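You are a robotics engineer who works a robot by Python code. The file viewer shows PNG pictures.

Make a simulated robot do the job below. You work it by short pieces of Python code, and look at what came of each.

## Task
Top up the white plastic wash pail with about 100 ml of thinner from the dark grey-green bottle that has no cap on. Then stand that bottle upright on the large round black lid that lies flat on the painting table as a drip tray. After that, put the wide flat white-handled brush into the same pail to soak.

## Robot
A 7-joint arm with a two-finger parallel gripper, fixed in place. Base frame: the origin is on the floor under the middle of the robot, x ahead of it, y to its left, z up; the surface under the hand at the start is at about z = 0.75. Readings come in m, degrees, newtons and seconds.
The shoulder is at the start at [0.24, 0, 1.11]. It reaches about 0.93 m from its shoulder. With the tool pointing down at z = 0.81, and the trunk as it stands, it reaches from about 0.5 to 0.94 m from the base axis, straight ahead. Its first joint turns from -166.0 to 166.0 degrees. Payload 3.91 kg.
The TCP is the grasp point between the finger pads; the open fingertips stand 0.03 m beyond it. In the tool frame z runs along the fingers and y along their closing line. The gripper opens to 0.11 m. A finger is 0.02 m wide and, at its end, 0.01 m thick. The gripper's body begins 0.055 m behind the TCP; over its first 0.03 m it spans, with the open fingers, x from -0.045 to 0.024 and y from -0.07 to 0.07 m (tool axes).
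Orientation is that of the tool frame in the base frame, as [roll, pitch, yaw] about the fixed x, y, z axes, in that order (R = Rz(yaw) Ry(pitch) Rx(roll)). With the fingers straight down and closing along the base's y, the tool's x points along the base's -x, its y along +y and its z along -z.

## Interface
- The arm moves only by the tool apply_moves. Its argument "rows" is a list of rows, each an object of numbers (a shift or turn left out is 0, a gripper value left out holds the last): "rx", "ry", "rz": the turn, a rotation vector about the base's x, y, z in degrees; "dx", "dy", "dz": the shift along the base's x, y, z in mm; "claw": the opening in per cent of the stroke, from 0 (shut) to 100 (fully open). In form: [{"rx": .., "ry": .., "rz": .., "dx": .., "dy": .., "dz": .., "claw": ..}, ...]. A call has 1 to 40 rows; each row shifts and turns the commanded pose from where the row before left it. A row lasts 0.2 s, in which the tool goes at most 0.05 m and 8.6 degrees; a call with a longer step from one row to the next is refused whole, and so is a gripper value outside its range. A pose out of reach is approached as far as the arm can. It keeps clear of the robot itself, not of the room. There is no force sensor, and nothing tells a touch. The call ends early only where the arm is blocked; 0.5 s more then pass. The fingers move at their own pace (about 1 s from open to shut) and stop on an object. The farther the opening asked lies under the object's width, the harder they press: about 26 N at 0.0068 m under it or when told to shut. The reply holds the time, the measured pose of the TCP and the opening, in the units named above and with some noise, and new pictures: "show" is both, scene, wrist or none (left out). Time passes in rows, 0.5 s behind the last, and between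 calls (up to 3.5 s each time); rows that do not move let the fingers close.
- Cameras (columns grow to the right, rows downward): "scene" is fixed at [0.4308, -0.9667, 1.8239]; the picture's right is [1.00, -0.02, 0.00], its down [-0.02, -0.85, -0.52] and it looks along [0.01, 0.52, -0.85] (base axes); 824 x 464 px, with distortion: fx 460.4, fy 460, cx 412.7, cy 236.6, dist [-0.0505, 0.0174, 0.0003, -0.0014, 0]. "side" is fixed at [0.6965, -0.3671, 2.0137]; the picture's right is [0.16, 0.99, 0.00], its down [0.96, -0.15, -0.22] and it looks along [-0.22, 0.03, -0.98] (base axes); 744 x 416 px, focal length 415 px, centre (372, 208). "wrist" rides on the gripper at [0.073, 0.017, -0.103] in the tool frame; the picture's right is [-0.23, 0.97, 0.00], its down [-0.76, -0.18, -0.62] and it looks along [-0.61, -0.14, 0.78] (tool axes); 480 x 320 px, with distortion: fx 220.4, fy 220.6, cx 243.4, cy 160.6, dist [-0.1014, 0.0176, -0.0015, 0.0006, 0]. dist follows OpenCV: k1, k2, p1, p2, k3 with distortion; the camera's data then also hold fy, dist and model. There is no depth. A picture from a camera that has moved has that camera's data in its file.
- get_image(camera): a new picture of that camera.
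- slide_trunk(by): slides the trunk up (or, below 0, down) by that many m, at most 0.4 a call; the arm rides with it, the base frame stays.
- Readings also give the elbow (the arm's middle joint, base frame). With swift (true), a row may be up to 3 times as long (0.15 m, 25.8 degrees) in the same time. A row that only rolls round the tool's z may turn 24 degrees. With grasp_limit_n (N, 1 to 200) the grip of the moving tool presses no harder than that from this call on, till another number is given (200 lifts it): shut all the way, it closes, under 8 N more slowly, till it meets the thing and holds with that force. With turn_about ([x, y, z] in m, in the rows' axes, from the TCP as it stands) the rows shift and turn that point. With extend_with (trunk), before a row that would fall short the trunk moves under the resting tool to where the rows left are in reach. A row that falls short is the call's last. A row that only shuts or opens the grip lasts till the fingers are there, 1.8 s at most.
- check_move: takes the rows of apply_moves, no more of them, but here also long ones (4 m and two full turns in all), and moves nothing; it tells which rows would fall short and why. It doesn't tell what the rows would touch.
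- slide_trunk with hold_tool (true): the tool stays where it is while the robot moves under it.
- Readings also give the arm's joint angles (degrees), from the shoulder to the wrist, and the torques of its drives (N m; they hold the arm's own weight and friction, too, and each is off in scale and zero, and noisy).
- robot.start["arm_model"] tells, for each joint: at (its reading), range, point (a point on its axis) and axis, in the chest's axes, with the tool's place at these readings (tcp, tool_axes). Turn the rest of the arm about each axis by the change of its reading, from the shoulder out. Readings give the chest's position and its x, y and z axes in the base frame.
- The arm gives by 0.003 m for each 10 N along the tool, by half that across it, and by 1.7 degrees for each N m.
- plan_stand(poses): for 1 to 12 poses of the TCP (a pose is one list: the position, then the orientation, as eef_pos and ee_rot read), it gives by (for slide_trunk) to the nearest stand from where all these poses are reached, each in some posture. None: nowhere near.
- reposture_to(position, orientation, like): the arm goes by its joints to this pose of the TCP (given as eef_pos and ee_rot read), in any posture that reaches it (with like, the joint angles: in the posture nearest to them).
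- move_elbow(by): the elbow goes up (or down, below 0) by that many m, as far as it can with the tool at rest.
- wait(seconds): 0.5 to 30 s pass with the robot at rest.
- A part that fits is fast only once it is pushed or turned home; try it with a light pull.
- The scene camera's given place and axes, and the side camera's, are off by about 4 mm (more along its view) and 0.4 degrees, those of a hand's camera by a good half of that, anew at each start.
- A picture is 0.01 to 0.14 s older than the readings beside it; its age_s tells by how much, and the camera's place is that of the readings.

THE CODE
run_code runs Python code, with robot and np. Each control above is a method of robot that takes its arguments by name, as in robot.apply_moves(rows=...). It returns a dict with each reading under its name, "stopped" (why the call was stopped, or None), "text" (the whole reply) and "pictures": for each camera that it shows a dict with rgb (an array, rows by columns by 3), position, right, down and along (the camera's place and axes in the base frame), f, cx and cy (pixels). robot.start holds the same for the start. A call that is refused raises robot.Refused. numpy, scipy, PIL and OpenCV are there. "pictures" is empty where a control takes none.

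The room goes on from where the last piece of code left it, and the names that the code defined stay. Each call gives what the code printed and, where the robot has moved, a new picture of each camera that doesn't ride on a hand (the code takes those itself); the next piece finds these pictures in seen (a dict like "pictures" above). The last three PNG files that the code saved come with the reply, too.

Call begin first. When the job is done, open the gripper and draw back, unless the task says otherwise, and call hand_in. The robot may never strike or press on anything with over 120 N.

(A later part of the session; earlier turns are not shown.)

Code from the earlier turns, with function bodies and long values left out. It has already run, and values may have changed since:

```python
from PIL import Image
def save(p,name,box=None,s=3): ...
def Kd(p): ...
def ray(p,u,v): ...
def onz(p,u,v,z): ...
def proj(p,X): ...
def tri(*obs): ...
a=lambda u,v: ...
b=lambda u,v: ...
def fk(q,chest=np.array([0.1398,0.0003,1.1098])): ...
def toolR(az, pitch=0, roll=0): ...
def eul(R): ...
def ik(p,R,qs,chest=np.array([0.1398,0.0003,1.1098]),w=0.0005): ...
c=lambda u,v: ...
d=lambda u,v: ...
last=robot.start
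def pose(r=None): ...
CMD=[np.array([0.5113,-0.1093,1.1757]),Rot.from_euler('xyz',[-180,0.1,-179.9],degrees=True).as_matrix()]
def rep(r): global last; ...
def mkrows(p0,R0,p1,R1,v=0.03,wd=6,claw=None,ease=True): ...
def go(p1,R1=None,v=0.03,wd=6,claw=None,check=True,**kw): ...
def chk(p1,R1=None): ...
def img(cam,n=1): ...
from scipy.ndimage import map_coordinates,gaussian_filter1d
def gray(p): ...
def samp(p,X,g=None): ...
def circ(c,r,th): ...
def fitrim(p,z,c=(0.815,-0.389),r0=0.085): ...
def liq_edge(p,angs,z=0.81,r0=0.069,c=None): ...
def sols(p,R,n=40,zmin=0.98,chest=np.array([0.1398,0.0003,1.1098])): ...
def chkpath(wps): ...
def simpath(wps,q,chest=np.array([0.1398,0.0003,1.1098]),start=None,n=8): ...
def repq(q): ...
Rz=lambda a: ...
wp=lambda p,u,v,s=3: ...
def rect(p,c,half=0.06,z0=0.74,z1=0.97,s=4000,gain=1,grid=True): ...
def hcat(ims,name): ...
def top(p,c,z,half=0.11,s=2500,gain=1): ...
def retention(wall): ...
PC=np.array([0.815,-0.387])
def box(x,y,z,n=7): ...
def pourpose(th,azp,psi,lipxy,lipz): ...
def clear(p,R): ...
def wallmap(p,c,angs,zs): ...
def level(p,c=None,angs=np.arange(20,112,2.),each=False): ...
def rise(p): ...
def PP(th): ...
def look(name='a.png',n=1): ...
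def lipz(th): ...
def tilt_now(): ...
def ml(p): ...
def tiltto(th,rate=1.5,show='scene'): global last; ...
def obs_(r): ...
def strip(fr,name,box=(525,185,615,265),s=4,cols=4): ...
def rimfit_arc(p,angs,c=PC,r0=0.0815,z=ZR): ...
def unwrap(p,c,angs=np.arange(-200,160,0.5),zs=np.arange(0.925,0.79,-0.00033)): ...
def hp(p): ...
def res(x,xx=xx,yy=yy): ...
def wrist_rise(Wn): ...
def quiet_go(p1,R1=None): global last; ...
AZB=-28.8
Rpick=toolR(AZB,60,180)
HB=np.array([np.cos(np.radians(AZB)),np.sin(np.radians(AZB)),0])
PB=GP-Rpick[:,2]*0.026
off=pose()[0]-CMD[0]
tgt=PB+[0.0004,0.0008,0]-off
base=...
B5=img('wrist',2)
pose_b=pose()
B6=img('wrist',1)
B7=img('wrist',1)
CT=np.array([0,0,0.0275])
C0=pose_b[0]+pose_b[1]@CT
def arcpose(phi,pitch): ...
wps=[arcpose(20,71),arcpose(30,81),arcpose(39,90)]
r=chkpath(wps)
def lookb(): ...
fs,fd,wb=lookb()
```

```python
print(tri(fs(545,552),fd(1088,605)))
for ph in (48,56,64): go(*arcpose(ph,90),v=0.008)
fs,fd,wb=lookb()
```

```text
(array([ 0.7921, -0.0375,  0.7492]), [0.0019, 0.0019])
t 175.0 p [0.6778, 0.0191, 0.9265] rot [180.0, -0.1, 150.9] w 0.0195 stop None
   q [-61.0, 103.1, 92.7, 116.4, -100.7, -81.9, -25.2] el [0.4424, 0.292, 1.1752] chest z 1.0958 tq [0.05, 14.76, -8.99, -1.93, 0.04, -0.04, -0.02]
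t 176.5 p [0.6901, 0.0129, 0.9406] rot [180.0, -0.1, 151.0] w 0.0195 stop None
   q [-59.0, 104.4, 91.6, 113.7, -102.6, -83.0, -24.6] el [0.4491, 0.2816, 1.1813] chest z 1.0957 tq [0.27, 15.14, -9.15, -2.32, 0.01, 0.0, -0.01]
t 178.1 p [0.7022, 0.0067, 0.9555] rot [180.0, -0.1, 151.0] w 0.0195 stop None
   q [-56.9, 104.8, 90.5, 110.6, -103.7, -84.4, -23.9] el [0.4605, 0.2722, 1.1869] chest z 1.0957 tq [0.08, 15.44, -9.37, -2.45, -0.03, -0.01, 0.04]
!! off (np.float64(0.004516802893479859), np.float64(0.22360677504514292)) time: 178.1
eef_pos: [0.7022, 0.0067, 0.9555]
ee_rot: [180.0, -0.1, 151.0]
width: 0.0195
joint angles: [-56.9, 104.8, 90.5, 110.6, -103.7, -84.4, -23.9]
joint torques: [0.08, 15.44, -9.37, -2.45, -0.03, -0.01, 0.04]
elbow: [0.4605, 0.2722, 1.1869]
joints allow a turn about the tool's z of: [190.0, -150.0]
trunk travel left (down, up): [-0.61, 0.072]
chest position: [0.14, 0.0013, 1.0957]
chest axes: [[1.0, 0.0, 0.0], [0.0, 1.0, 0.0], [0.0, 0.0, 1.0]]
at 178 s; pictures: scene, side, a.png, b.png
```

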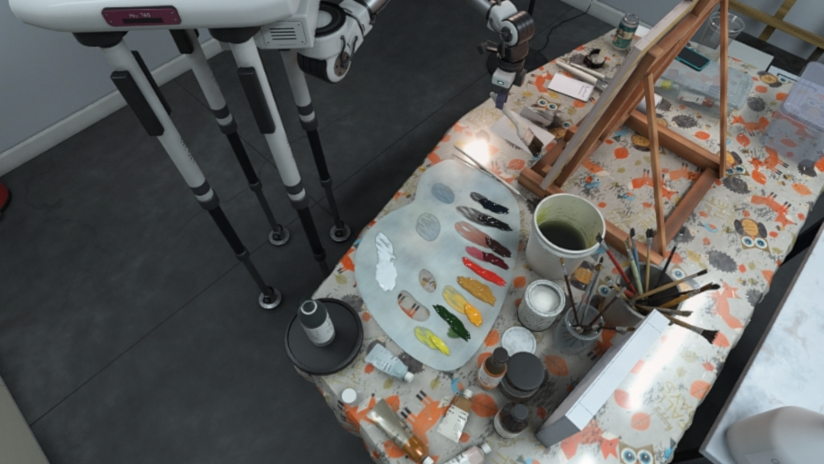

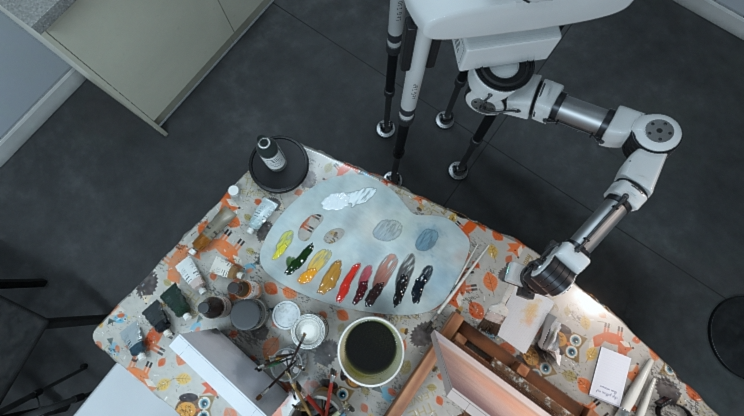

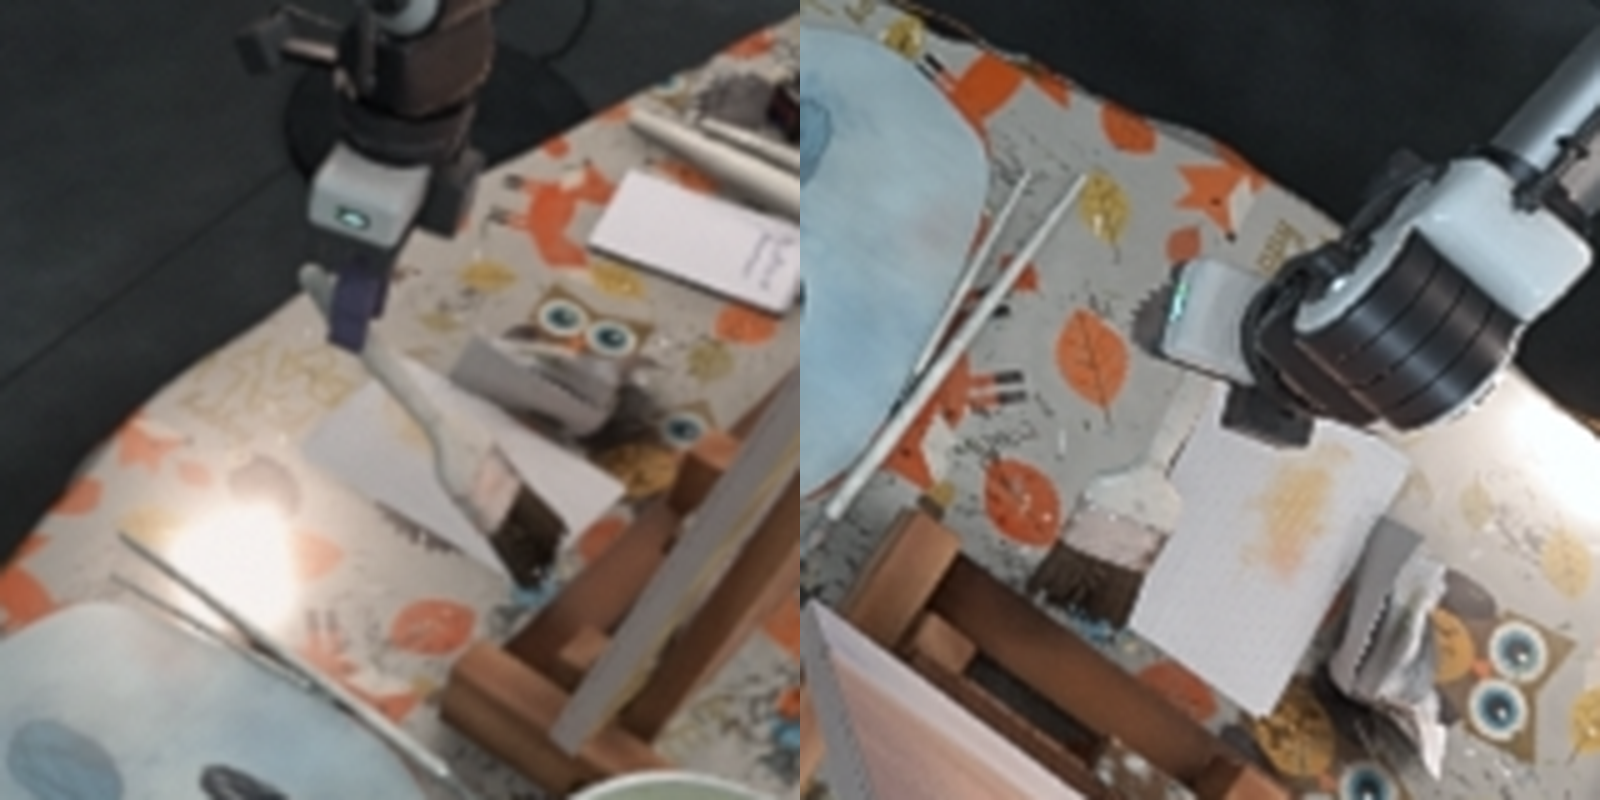

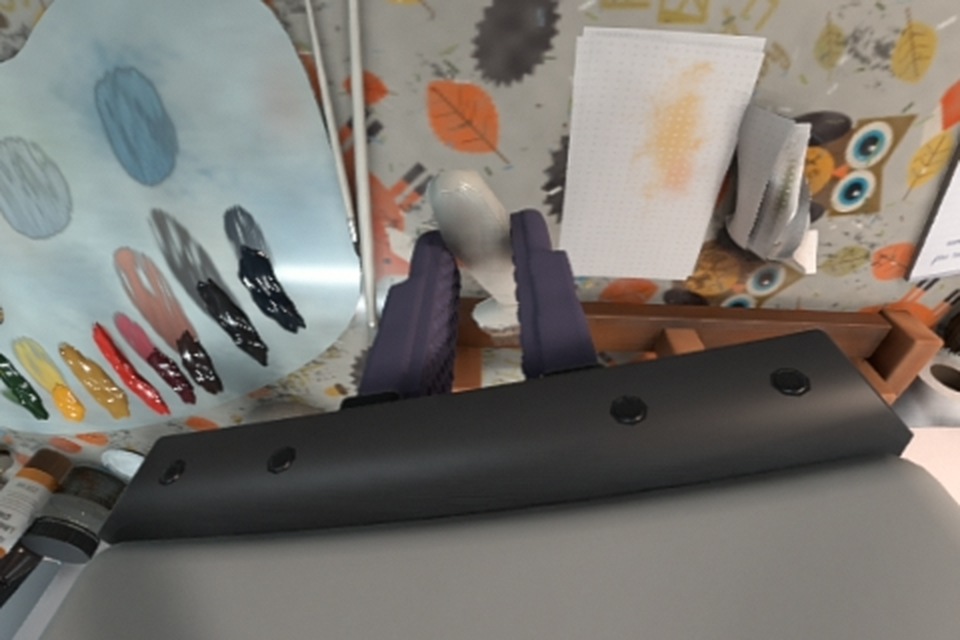

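```python
T_=tri(fs(548,562),fd(1082,605));print(T_)
pm,Rm=pose();TIP=Rm.T@(T_[0]-pm);print('tip in tool',TIP,np.degrees(np.arctan2(-(TIP-CT)[0],(TIP-CT)[2])),np.linalg.norm(TIP-CT))
wps=[([0.62,0.03,1.01],toolR(151.2,90)),([0.61,-0.15,1.08],toolR(70,90)),([0.62,-0.27,1.12],toolR(0,80)),([0.66,-0.36,1.17],toolR(-15,42))]
w2=[([0.80,-0.385,1.17],toolR(-15,42)),([0.80,-0.385,0.98],toolR(-15,42)),([0.835,-0.392,0.955],toolR(-15,55))]
simpath(wps+w2,np.array(last['joint angles']),np.array(last['chest position']));r=chkpath(wps+w2)
if 'would fall short' not in r:
    go(*wps[0],v=0.012);go(*wps[1],v=0.02,wd=4)
    fs,fd,wb=lookb()
```

```text
(array([ 0.8273, -0.057 ,  0.7983]), [0.0004, 0.0004])
tip in tool [-0.1406  0.0049  0.157 ] 47.35744471860025 0.19116294289319394
[0.62 0.03 1.01] [ -70.  109.   80.  124. -111.  -88.  -27.] [0.3884 0.3079 1.2175] 0.0
[ 0.61 -0.15  1.08] [ -40.  108.   71.  116. -115.  -99.   29.] [0.5215 0.194  1.2162] 0.0001
[ 0.62 -0.27  1.12] [ -19.  109.   69.  105. -104. -104.   89.] [0.5702 0.0775 1.2224] 0.0001
[ 0.66 -0.36  1.17] [-12. 117.  75. 110. -72. -90.  95.] [0.557  0.0362 1.2665] 0.0
[ 0.8   -0.385  1.17 ] [ -6. 112.  82.  85. -68. -80. 112.] [0.5728 0.0003 1.2375] 0.0001
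[ 0.8   -0.385  0.98 ] [ -7.  99.  96.  95. -51. -72.  98.] [0.5974 0.0103 1.1508] 0.0
[ 0.835 -0.392  0.955] [ -2.  96.  94.  78. -65. -72. 113.] [ 0.5991 -0.0213  1.133 ] 0.0001
every row is in reach
t 181.0 p [0.6192, 0.0304, 1.0124] rot [180.0, -0.1, 151.0] w 0.0195 stop None
   q [-70.5, 109.3, 79.3, 124.1, -111.9, -87.8, -25.9] el [0.383, 0.3058, 1.2191] chest z 1.093 tq [0.09, 12.38, -8.06, -3.32, 0.1, 0.01, 0.02]
t 186.1 p [0.6088, -0.15, 1.0841] rot [-179.9, -0.1, 69.8] w 0.0195 stop None
   q [-40.2, 107.7, 70.3, 115.9, -114.9, -99.1, 29.5] el [0.5213, 0.1948, 1.2177] chest z 1.0969 tq [0.15, 13.71, -8.33, -3.5, -0.11, -0.02, 0.01]
!! off (np.float64(0.004272001872658753), np.float64(0.24487766449527226)) time: 186.1
eef_pos: [0.6088, -0.15, 1.0841]
ee_rot: [-179.9, -0.1, 69.8]
width: 0.0195
joint angles: [-40.2, 107.7, 70.3, 115.9, -114.9, -99.1, 29.5]
joint torques: [0.15, 13.71, -8.33, -3.5, -0.11, -0.02, 0.01]
elbow: [0.5213, 0.1948, 1.2177]
joints allow a turn about the tool's z of: [140.0, -210.0]
trunk travel left (down, up): [-0.61, 0.072]
chest position: [0.1398, 0.0001, 1.0969]
chest axes: [[1.0, 0.0, -0.0001], [0.0, 1.0, 0.0002], [0.0001, -0.0002, 1.0]]
at 186 s; pictures: scene, side, a.png, b.png
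```

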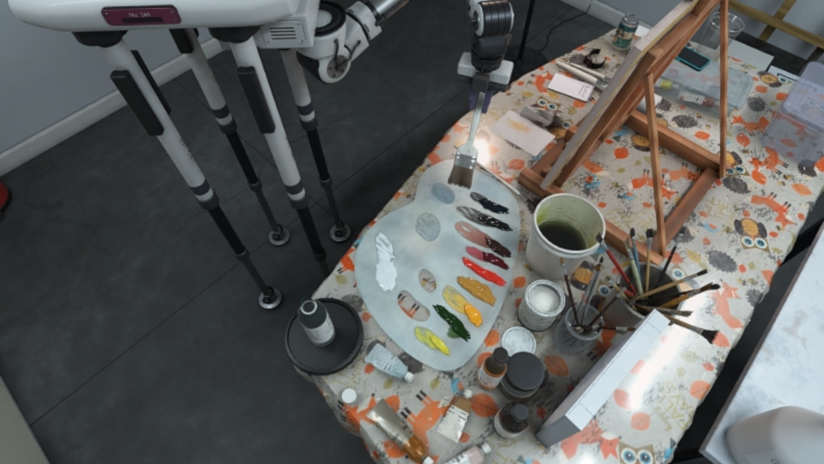

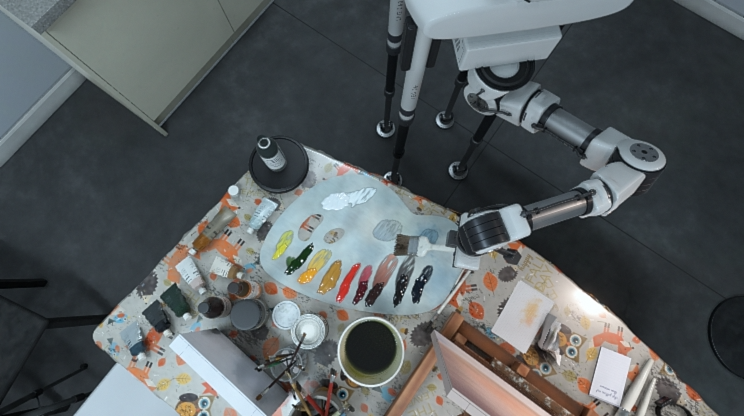

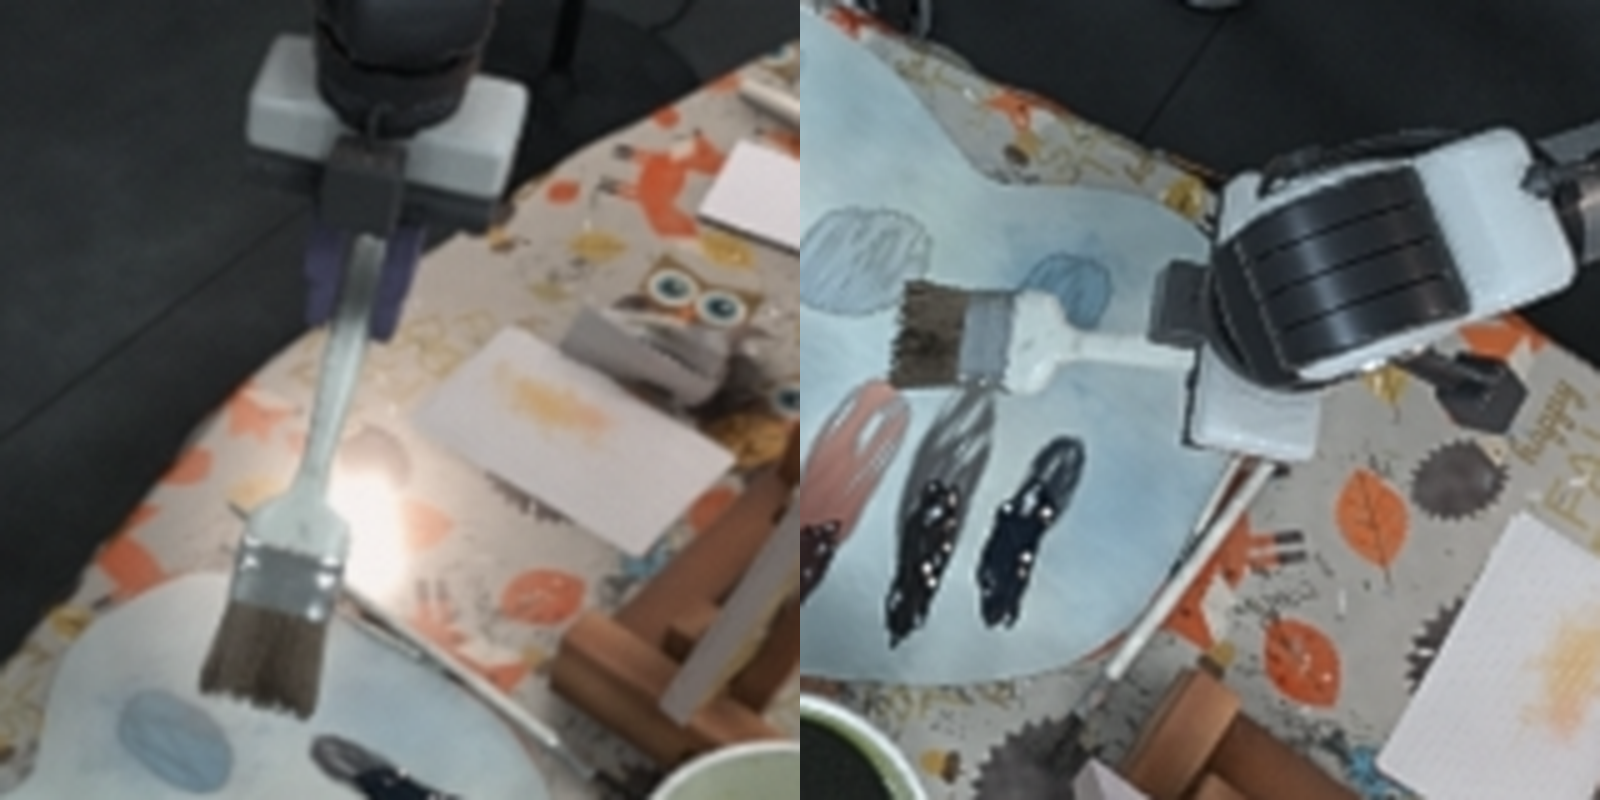

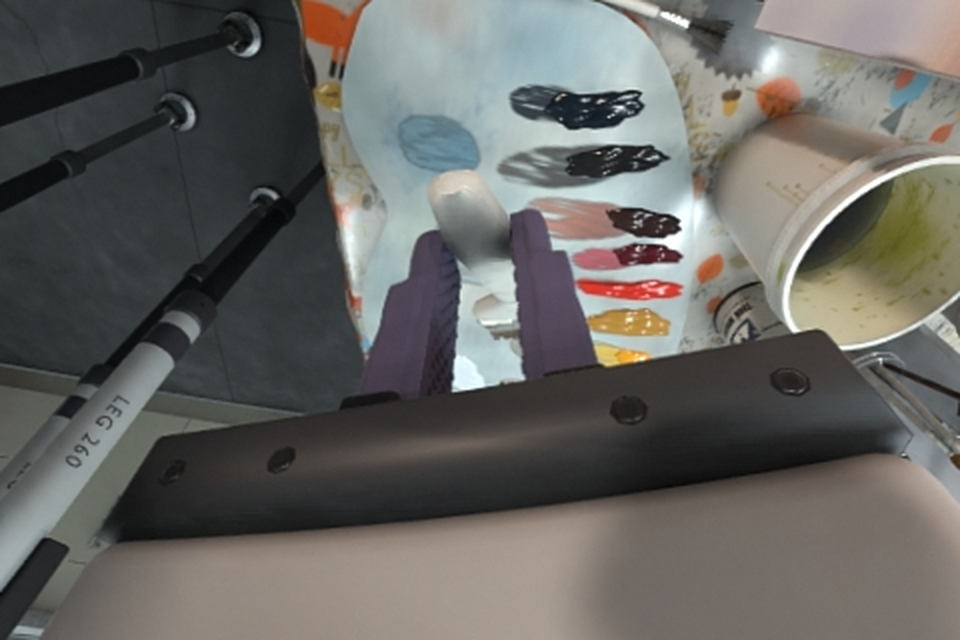

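```python
T_=tri(fs(256,705),fd(897,335));pm,Rm=pose();TIP=Rm.T@(T_[0]-pm);print(T_,'tip in tool',TIP,np.degrees(np.arctan2(-(TIP-CT)[0],(TIP-CT)[2])),np.linalg.norm(TIP-CT))
go(*wps[2],v=0.02,wd=4);go(*wps[3],v=0.02,wd=4)
fs,fd,wb=lookb()
pm,Rm=pose();print(pm+Rm@TIP)
```

```text
(array([ 0.5609, -0.2838,  0.9319]), [0.0019, 0.0019]) tip in tool [-0.1424  0.0015  0.1519] 48.84355739804783 0.18910506809244254
t 190.6 p [0.617, -0.2686, 1.1214] rot [179.9, -10.1, 0.0] w 0.0195 stop None
   q [-18.8, 108.3, 68.6, 105.7, -103.7, -104.7, 89.1] el [0.5703, 0.0766, 1.2189] chest z 1.0945 tq [-0.24, 14.3, -8.95, -3.04, 0.25, 0.09, -0.04]
t 194.0 p [0.6581, -0.3591, 1.172] rot [-179.9, -48.2, -15.2] w 0.0195 stop None
   q [-10.5, 110.2, 70.6, 110.3, -67.4, -97.0, 97.3] el [0.5765, 0.0254, 1.2322] chest z 1.0963 tq [0.56, 14.82, -8.88, -3.35, 0.88, 0.06, -0.02]
[ 0.6755 -0.3651  0.9646]
at 194 s; pictures: scene, side, a.png, b.png
```

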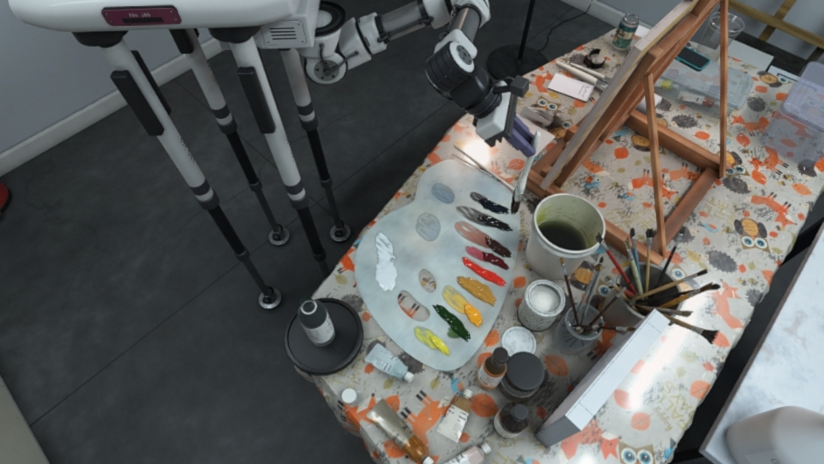

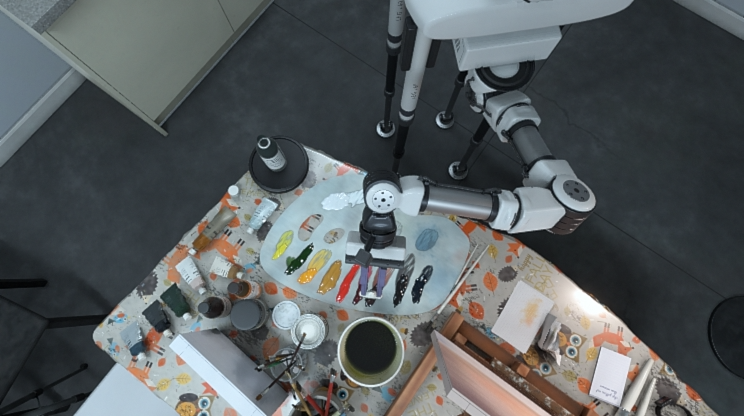

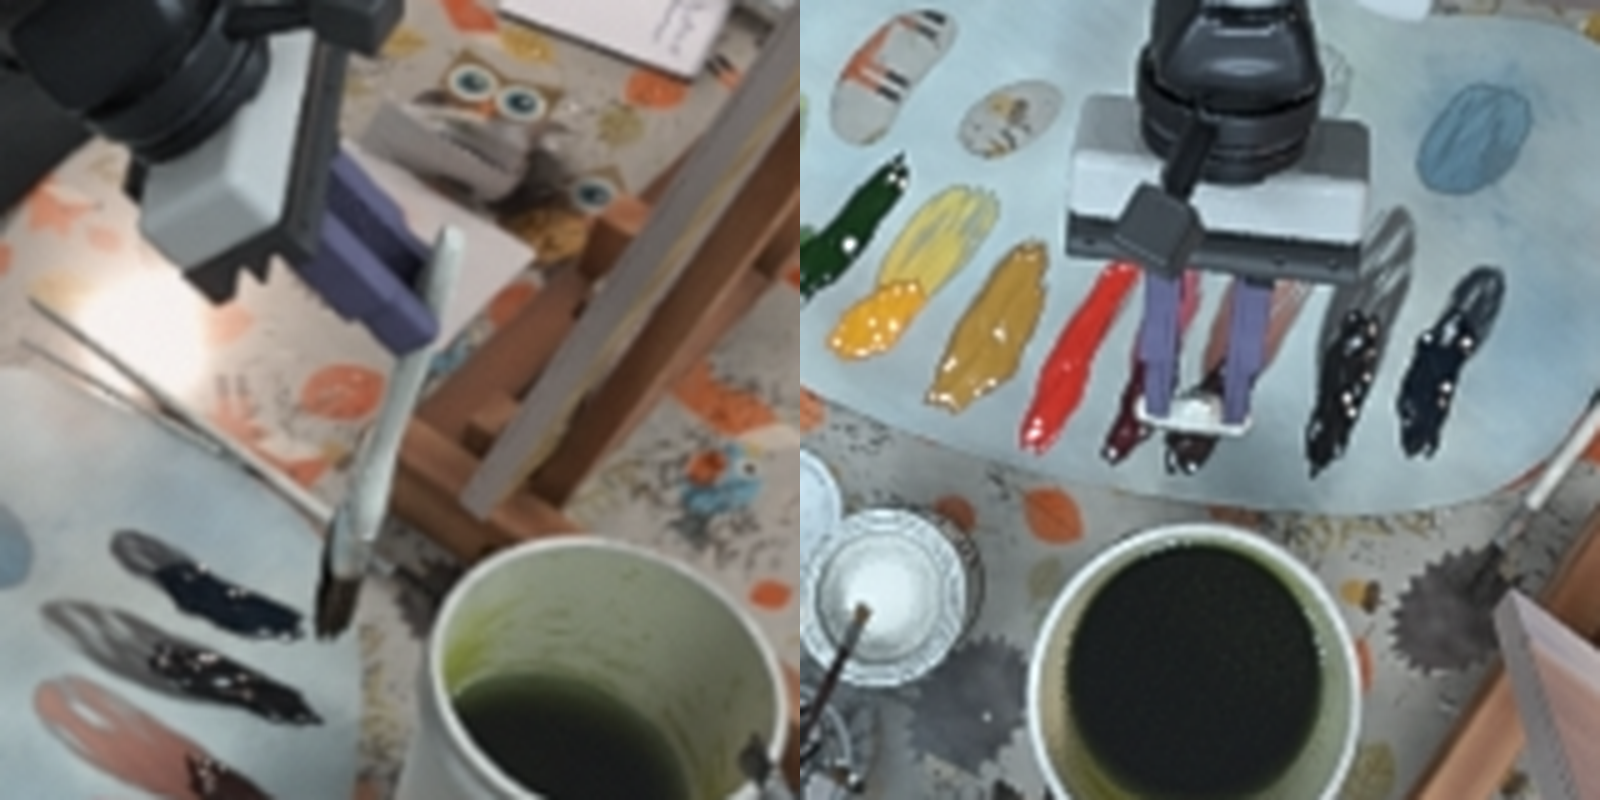

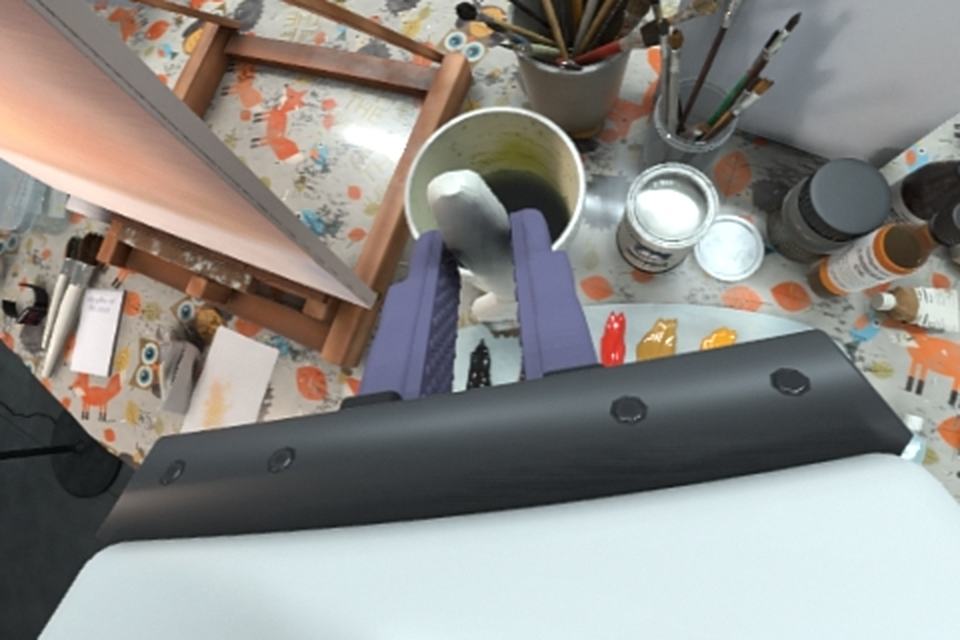

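```python
print('tip check',proj(fs(0,0)[0],pm+Rm@TIP),fs(332,630)[1:])
for nm,uv in dict(blue=(1088,245),yellow=(1138,248),black=(1237,243),green=(1072,275)).items(): print(nm,tri(a(*uv),wp(wb,466,13,2)))
print('red',tri(a(988,262),wp(wb,650,33,2),b(700,757)))
def plane(o1,o2):
    o,r1=ray(*o1);_,r2=ray(*o2);n=np.cross(r1,r2);return o,n/np.linalg.norm(n)
o_,n_=plane(wp(wb,300,0,2),wp(wb,440,60,2))
ST=[]
for ob in (c(800,262),c(845,790),a(1178,315)):
    o,r_=ray(*ob);ST.append(o+r_*((o_-o)@n_)/(r_@n_));print('strut',ST[-1])
hand2=np.vstack([box((-.045,.024),(-.07,.07),(-.085,-.055)),box((-.045,.03),(-.072,.072),(-.115,-.085)),box((-.011,.011),(-.036,.036),(-.055,.03)),box((.05,.10),(-.005,.04),(-.135,-.085)),box((-.05,.05),(-.05,.05),(-.26,-.115))])
def inspose(az,lam,st,lat,ztip):
    R=toolR(az,41.2+lam);h=np.array([np.cos(np.radians(az)),np.sin(np.radians(az)),0]);l=np.array([-h[1],h[0],0])
    return np.array([*PC,ztip])+h*st+l*lat-R@TIP,R
def clear2(p,R):
    X=hand2@R.T+p
    def seg(A,B):
        A,B=np.array(A),np.array(B);t=np.clip((X-A)@(B-A)/((B-A)@(B-A)),0,1);return np.linalg.norm(X-A-t[:,None]*(B-A),axis=1).min()
    rim=np.hypot(np.hypot(*(X[:,:2]-PC).T)-0.0815,np.maximum(X[:,2]-0.921,0)).min()-0.003
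    return np.array([rim,seg([.79,-.205,.83],[.848,-.262,1.31]),seg([.744,-.534,1.01],[.80,-.62,.8]),seg([.837,-.48,1.0],[.92,-.54,.85]),seg(ST[0],ST[1])-0.01])
print('rim canvas thin red strut')
for az in (0,10,20):
    for lam,st,zt in ((0,0,0.95),(0,0,0.85),(12,-0.015,0.79),(22,-0.015,0.755),(28,-0.033,0.755)):
        print(az,lam,zt,clear2(*inspose(az,lam,st,0.008,zt)))
```

```text
tip check [[513.4059 204.6181]] (np.float64(514.0), np.float64(211.6))
blue (array([ 0.9428, -0.437 ,  0.9721]), [0.014, 0.014])
yellow (array([ 0.9794, -0.4379,  0.9525]), [0.0018, 0.0018])
black (array([ 1.0431, -0.4391,  0.9278]), [0.0259, 0.0259])
green (array([ 0.9444, -0.444 ,  0.9561]), [0.0256, 0.0256])
red (array([ 0.8194, -0.4974,  1.0404]), [0.0038, 0.0224, 0.0252])
strut [ 0.9197 -0.2322  1.2204]
strut [ 1.0629 -0.3727  0.875 ]
strut [ 1.0952 -0.4095  0.7895]
rim canvas thin red strut
0 0 0.95 [0.2082 0.0882 0.174  0.1478 0.138 ]
0 0 0.85 [0.1109 0.0884 0.1018 0.0776 0.1557]
0 12 0.79 [0.053  0.0744 0.0872 0.0667 0.1375]
0 22 0.755 [0.0075 0.0721 0.0905 0.0329 0.0975]
0 28 0.755 [-0.0005  0.0733  0.0945  0.033   0.0872]
10 0 0.95 [0.2082 0.0983 0.166  0.1468 0.144 ]
10 0 0.85 [0.1109 0.1038 0.0875 0.0756 0.1627]
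10 12 0.79 [0.053  0.0806 0.0772 0.0619 0.1356]
10 22 0.755 [0.0075 0.0694 0.0885 0.0351 0.0887]
10 28 0.755 [-0.0005  0.0689  0.0956  0.0351  0.0765]
20 0 0.95 [0.2082 0.1002 0.1608 0.1463 0.151 ]
20 0 0.85 [0.1109 0.1101 0.0772 0.0746 0.1702]
20 12 0.79 [0.053  0.0894 0.0698 0.0537 0.135 ]
20 22 0.755 [0.0075 0.0685 0.0899 0.0348 0.0844]
20 28 0.755 [-0.0005  0.0655  0.0996  0.0345  0.0715]
at 194 s; pictures: none, as the robot has not moved
```

```python
AZI=5
off=pose()[0]-CMD[0];print(off)
def IP(lam,st,zt):
    p_,R_=inspose(AZI,lam,st,0.003,zt);return p_-off,R_
wps=[IP(0,-0.01,0.96),IP(0,-0.01,0.86),IP(12,-0.018,0.795),IP(23,-0.022,0.77)]
simpath(wps,np.array(last['joint angles']),np.array(last['chest position']));r=chkpath(wps+[IP(23,-0.022,0.75)])
print([clear2(w[0]+off,w[1]) for w in wps+[IP(23,-0.022,0.752)]])
if 'would fall short' not in r:
    go(*wps[0],v=0.02,wd=3);go(*wps[1],v=0.015);go(*wps[2],v=0.01,wd=2)
    fs,fd,wb=lookb()
```

```text
[-0.0019  0.0009  0.002 ]
[ 0.7861 -0.3861  1.1652] [  3. 110.  83.  80. -60. -97.  97.] [ 0.5727 -0.0506  1.2256] 0.0001
[ 0.7861 -0.3861  1.0652] [  1. 103.  89.  87. -54. -94.  89.] [ 0.5884 -0.0411  1.1794] 0.0
[ 0.8215 -0.383   1.    ] [  2.  97.  88.  76. -60. -89.  97.] [ 0.5945 -0.0482  1.1403] 0.0
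[ 0.8564 -0.3799  0.9668] [  6.  93.  86.  60. -67. -87. 109.] [ 0.5922 -0.0729  1.1197] 0.0001
every row is in reach
[array([0.2185, 0.1042, 0.1771, 0.1555, 0.151 ]), array([0.1212, 0.1066, 0.0973, 0.0797, 0.1674]), array([0.0604, 0.0828, 0.0777, 0.0633, 0.1418]), array([0.0224, 0.0735, 0.0874, 0.0329, 0.0973]), array([0.007 , 0.0758, 0.0833, 0.0293, 0.0969])]
t 196.3 p [0.7837, -0.3846, 1.1664] rot [-179.6, -49.0, 4.5] w 0.0195 stop None
   q [2.4, 110.9, 82.7, 80.7, -60.2, -97.6, 97.2] el [0.5738, -0.0477, 1.2282] chest z 1.0946 tq [-0.05, 18.89, -8.51, -2.1, 1.05, 0.19, 0.0]
t 198.6 p [0.7837, -0.3846, 1.0664] rot [-179.7, -49.0, 4.5] w 0.0195 stop None
   q [0.7, 103.5, 88.2, 87.9, -54.3, -94.5, 89.3] el [0.5885, -0.0381, 1.1803] chest z 1.0951 tq [-0.49, 19.34, -9.2, -1.97, 1.05, 0.05, 0.0]
t 201.3 p [0.8203, -0.3823, 1.0007] rot [-179.9, -37.0, 5.2] w 0.0195 stop None
   q [1.8, 96.6, 88.0, 77.4, -59.2, -89.5, 96.3] el [0.5947, -0.0467, 1.1403] chest z 1.098 tq [-0.2, 20.61, -8.96, -0.96, 0.85, 0.07, 0.0]
at 201 s; pictures: scene, side, a.png, b.png
```

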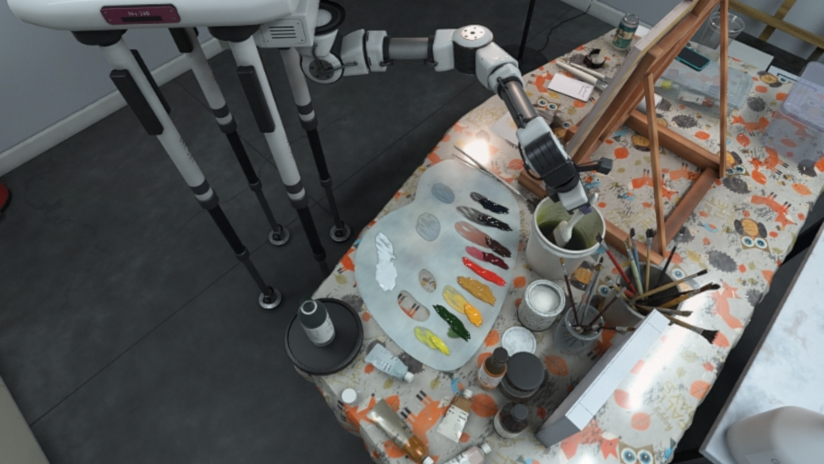

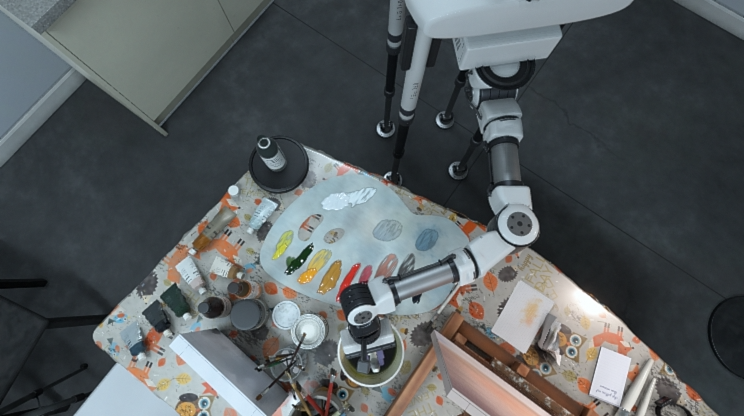

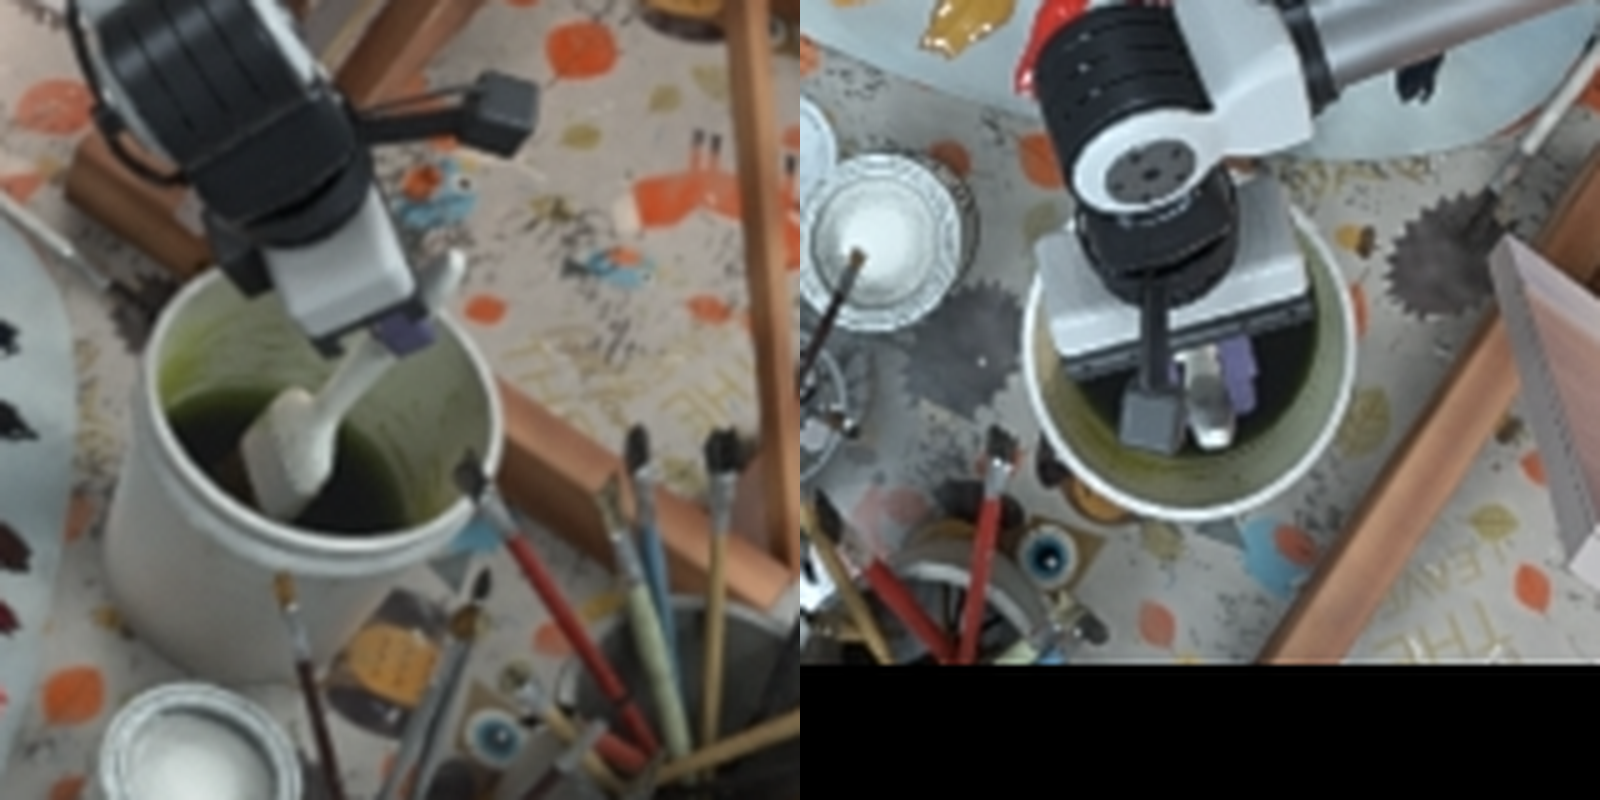

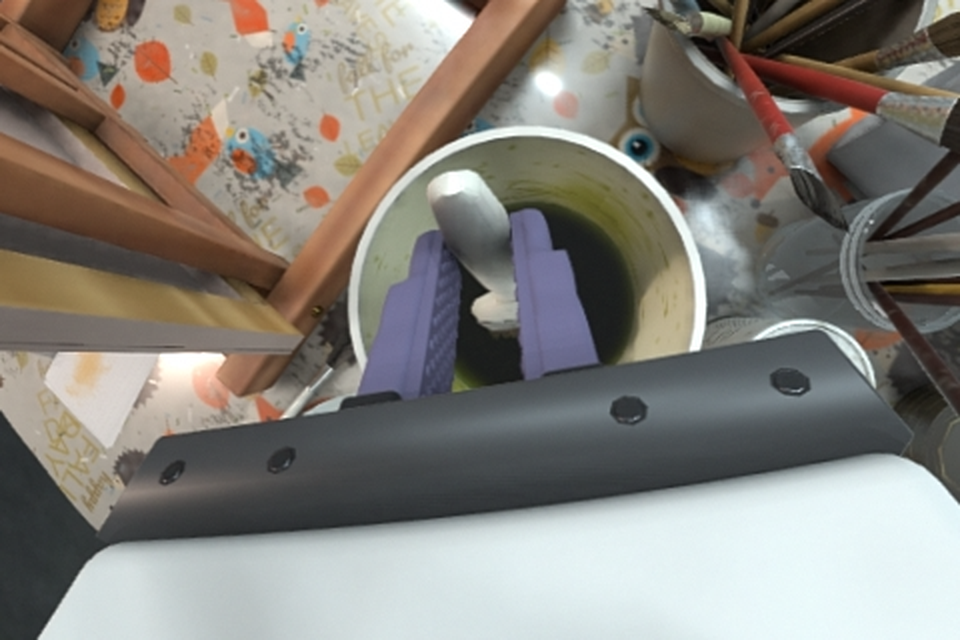

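```python
go(*wps[3],v=0.008,wd=2)
ref=img('wrist',1)
def shift(p):
    A=gray(ref)[140:170,232:256];best=None
    g=gray(p)
    sc=[(np.abs(map_coordinates(g,np.mgrid[140:170,232:256]+np.array([dy,0])[:,None,None],order=1)-A).mean(),dy) for dy in np.arange(-6,6.1,0.25)]
    return min(sc)[1]
base=None;fr=[ref]
for zt in np.arange(0.767,0.7505,-0.0025):
    r=quiet_go(*IP(23,-0.022,zt));tq=np.array(r['joint torques']);w=img('wrist',1);fr.append(w);sh=shift(w)
    pm,Rm=pose();print(round(zt,4),(pm+Rm@TIP).round(4),tq,sh)
    if base is None: base=tq
    if tq[1]<base[1]-1.8 or abs(tq[4]-base[4])>0.3 or abs(sh)>=1: print('touch');break
strip(fr,'c.png',(190,70,290,190),3,4)
fs,fd,wb=lookb()
```

```text
t 203.6 p [0.8546, -0.3788, 0.9691] rot [-179.9, -26.2, 5.3] w 0.0195 stop None
   q [5.6, 92.9, 85.5, 61.7, -65.5, -87.4, 108.0] el [0.5936, -0.0695, 1.1224] chest z 1.098 tq [0.49, 22.29, -8.05, -0.18, 0.54, 0.26, 0.04]
0.767 [ 0.7935 -0.3855  0.7654] [ 0.46 22.21 -8.16 -0.28  0.45  0.24  0.05] 0.0
0.7645 [ 0.793  -0.3857  0.766 ] [ 0.14 21.87 -7.69 -0.29  0.44  0.13  0.03] 0.0
0.762 [ 0.7934 -0.3859  0.7658] [ 0.41 19.9  -6.59  0.39  0.08  0.03 -0.04] 0.0
touch
at 205 s; pictures: scene, side, c.png, a.png, b.png
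```

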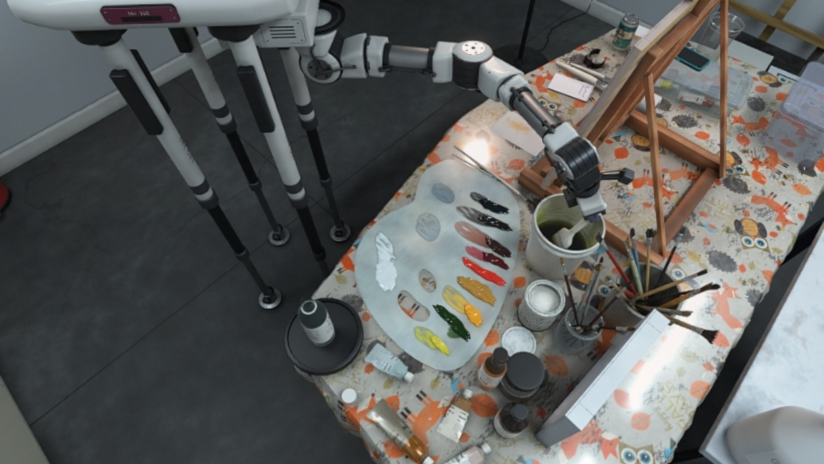

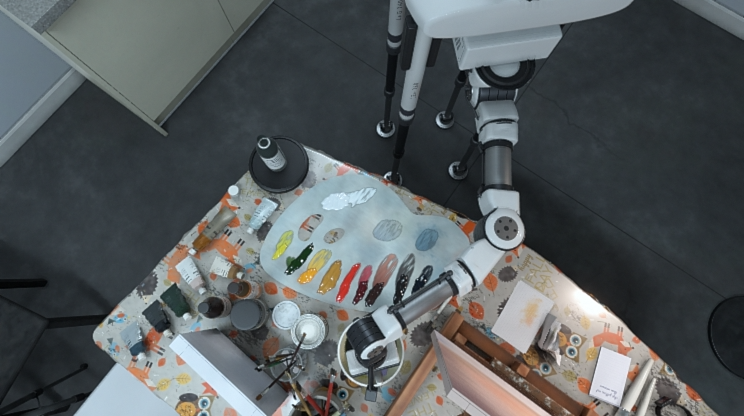

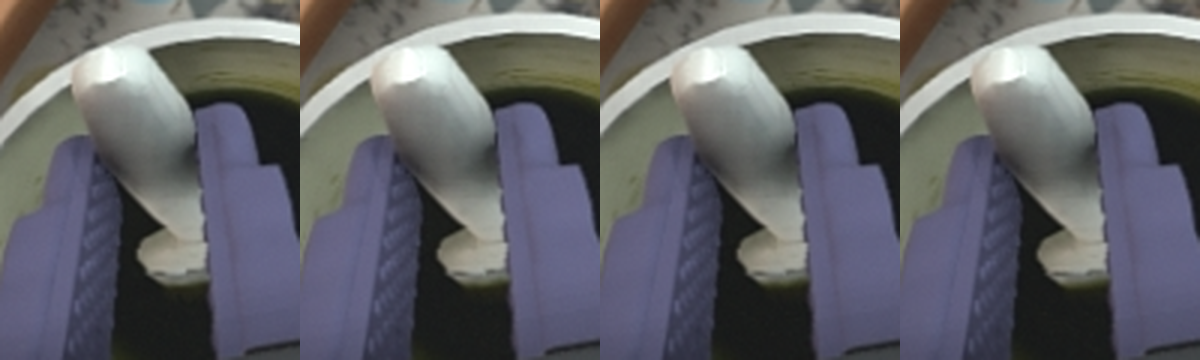

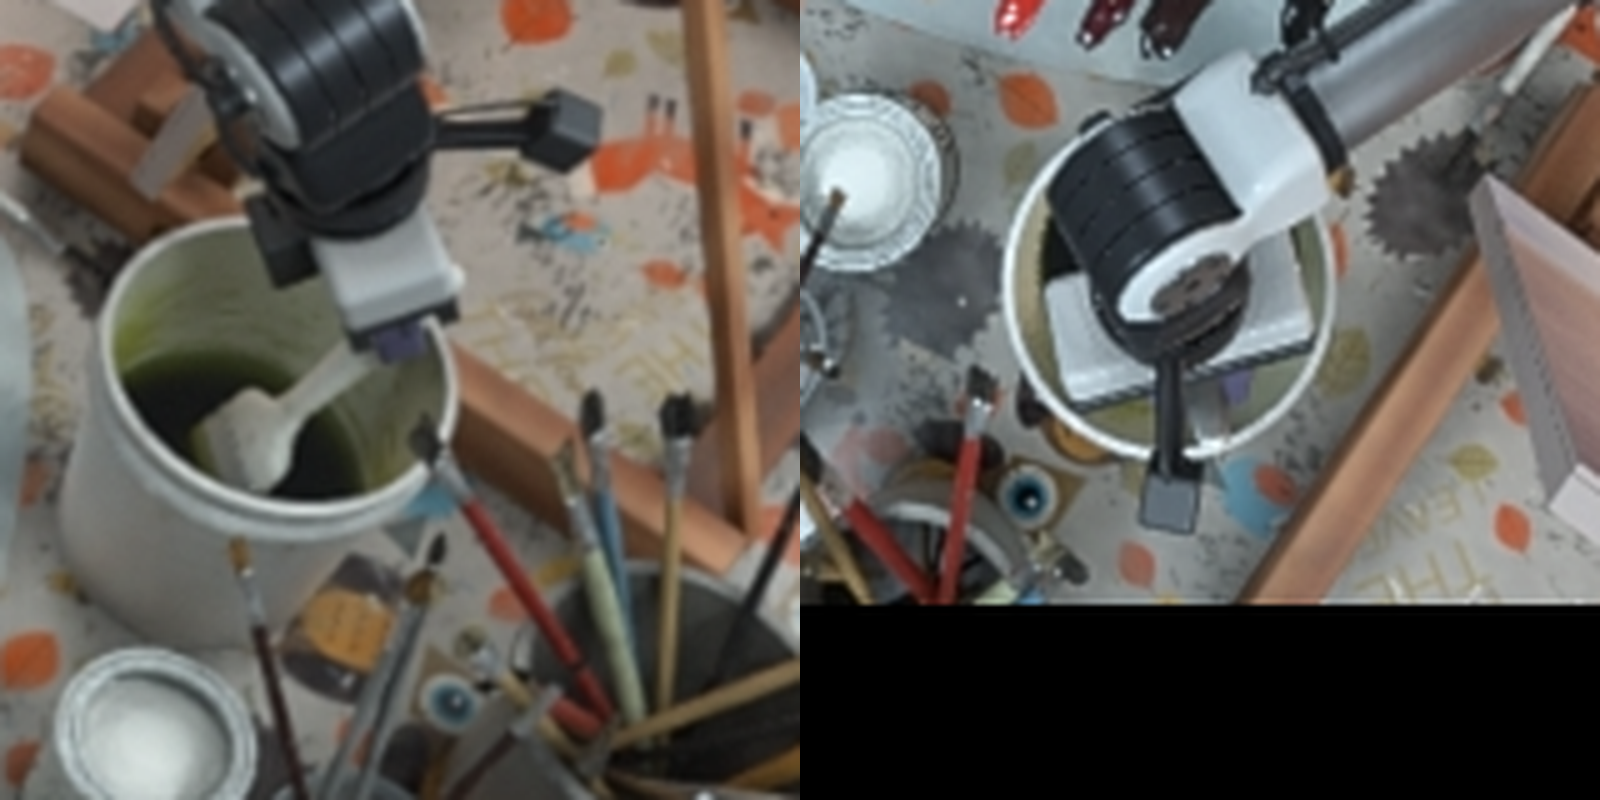

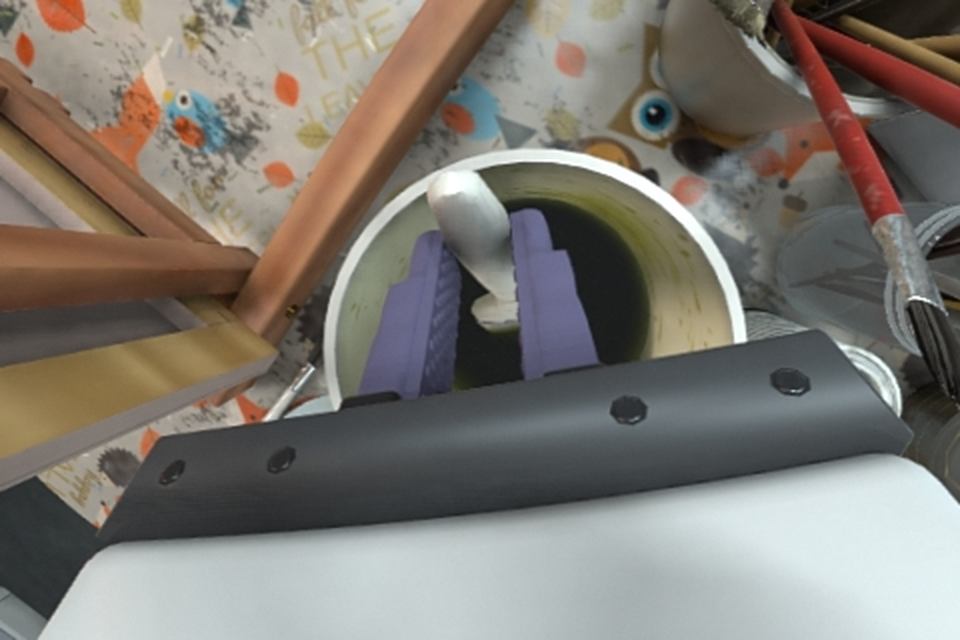

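```python
print([(l,clear2(*inspose(AZI,l,-0.022,0.003,0.766))[[0,3]]) for l in (23,25,26,27,28)])
r=quiet_go(*IP(23,-0.022,0.7655));print(r['joint torques'])
for l in (24.5,26,27):
    r=quiet_go(*IP(l,-0.022,0.7657));pm,Rm=pose();print(l,(pm+Rm@TIP).round(4),r['joint torques'])
w0=img('wrist',1)
rep(robot.apply_moves(rows=[dict(claw=21),dict(claw=21),dict(claw=21)]))
w1=img('wrist',1)
rep(robot.apply_moves(rows=[dict(claw=38),dict(claw=38)]))
rep(robot.wait(seconds=1.5))
fs,fd,wb=lookb()
strip([w0,w1,wb],'c.png',(160,50,330,200),3,3)
```

```text
[(23, array([0.019 , 0.0315])), (25, array([0.0141, 0.0303])), (26, array([0.0116, 0.0297])), (27, array([0.0092, 0.0292])), (28, array([0.0069, 0.0293]))]
[0.48, 22.95, -8.19, -0.42, 0.41, 0.08, 0.07]
24.5 [ 0.7928 -0.3849  0.7639] [0.37, 23.49, -7.72, -0.01, 0.45, 0.22, 0.05]
26 [ 0.7927 -0.3863  0.7641] [-0.52, 23.6, -7.36, 0.56, 0.55, 0.26, 0.0]
27 [ 0.7939 -0.385   0.7659] [-0.22, 23.04, -7.4, 0.85, 0.41, 0.3, -0.01]
t 208.3 p [0.8683, -0.3774, 0.9602] rot [-179.9, -22.0, 5.2] w 0.0227 stop None
   q [7.9, 91.0, 84.2, 54.2, -67.0, -86.7, 113.0] el [0.5894, -0.0824, 1.1178] chest z 1.1083 tq [0.16, 23.51, -7.25, 0.1, 0.38, 0.16, -0.01]
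t 209.8 p [0.8683, -0.3774, 0.9603] rot [-179.9, -22.0, 5.2] w 0.0417 stop None
   q [7.9, 91.0, 84.2, 54.2, -67.0, -86.7, 113.0] el [0.5894, -0.0824, 1.1178] chest z 1.1083 tq [0.11, 23.37, -7.3, 0.36, 0.38, 0.13, 0.0]
t 211.3 p [0.8683, -0.3775, 0.9603] rot [-179.9, -22.0, 5.2] w 0.0417 stop None
   q [7.9, 91.0, 84.2, 54.2, -67.0, -86.7, 113.0] el [0.5894, -0.0824, 1.1178] chest z 1.1083 tq [0.06, 23.11, -7.16, 0.25, 0.41, 0.19, 0.01]
at 211 s; pictures: scene, side, a.png, b.png, c.png
```

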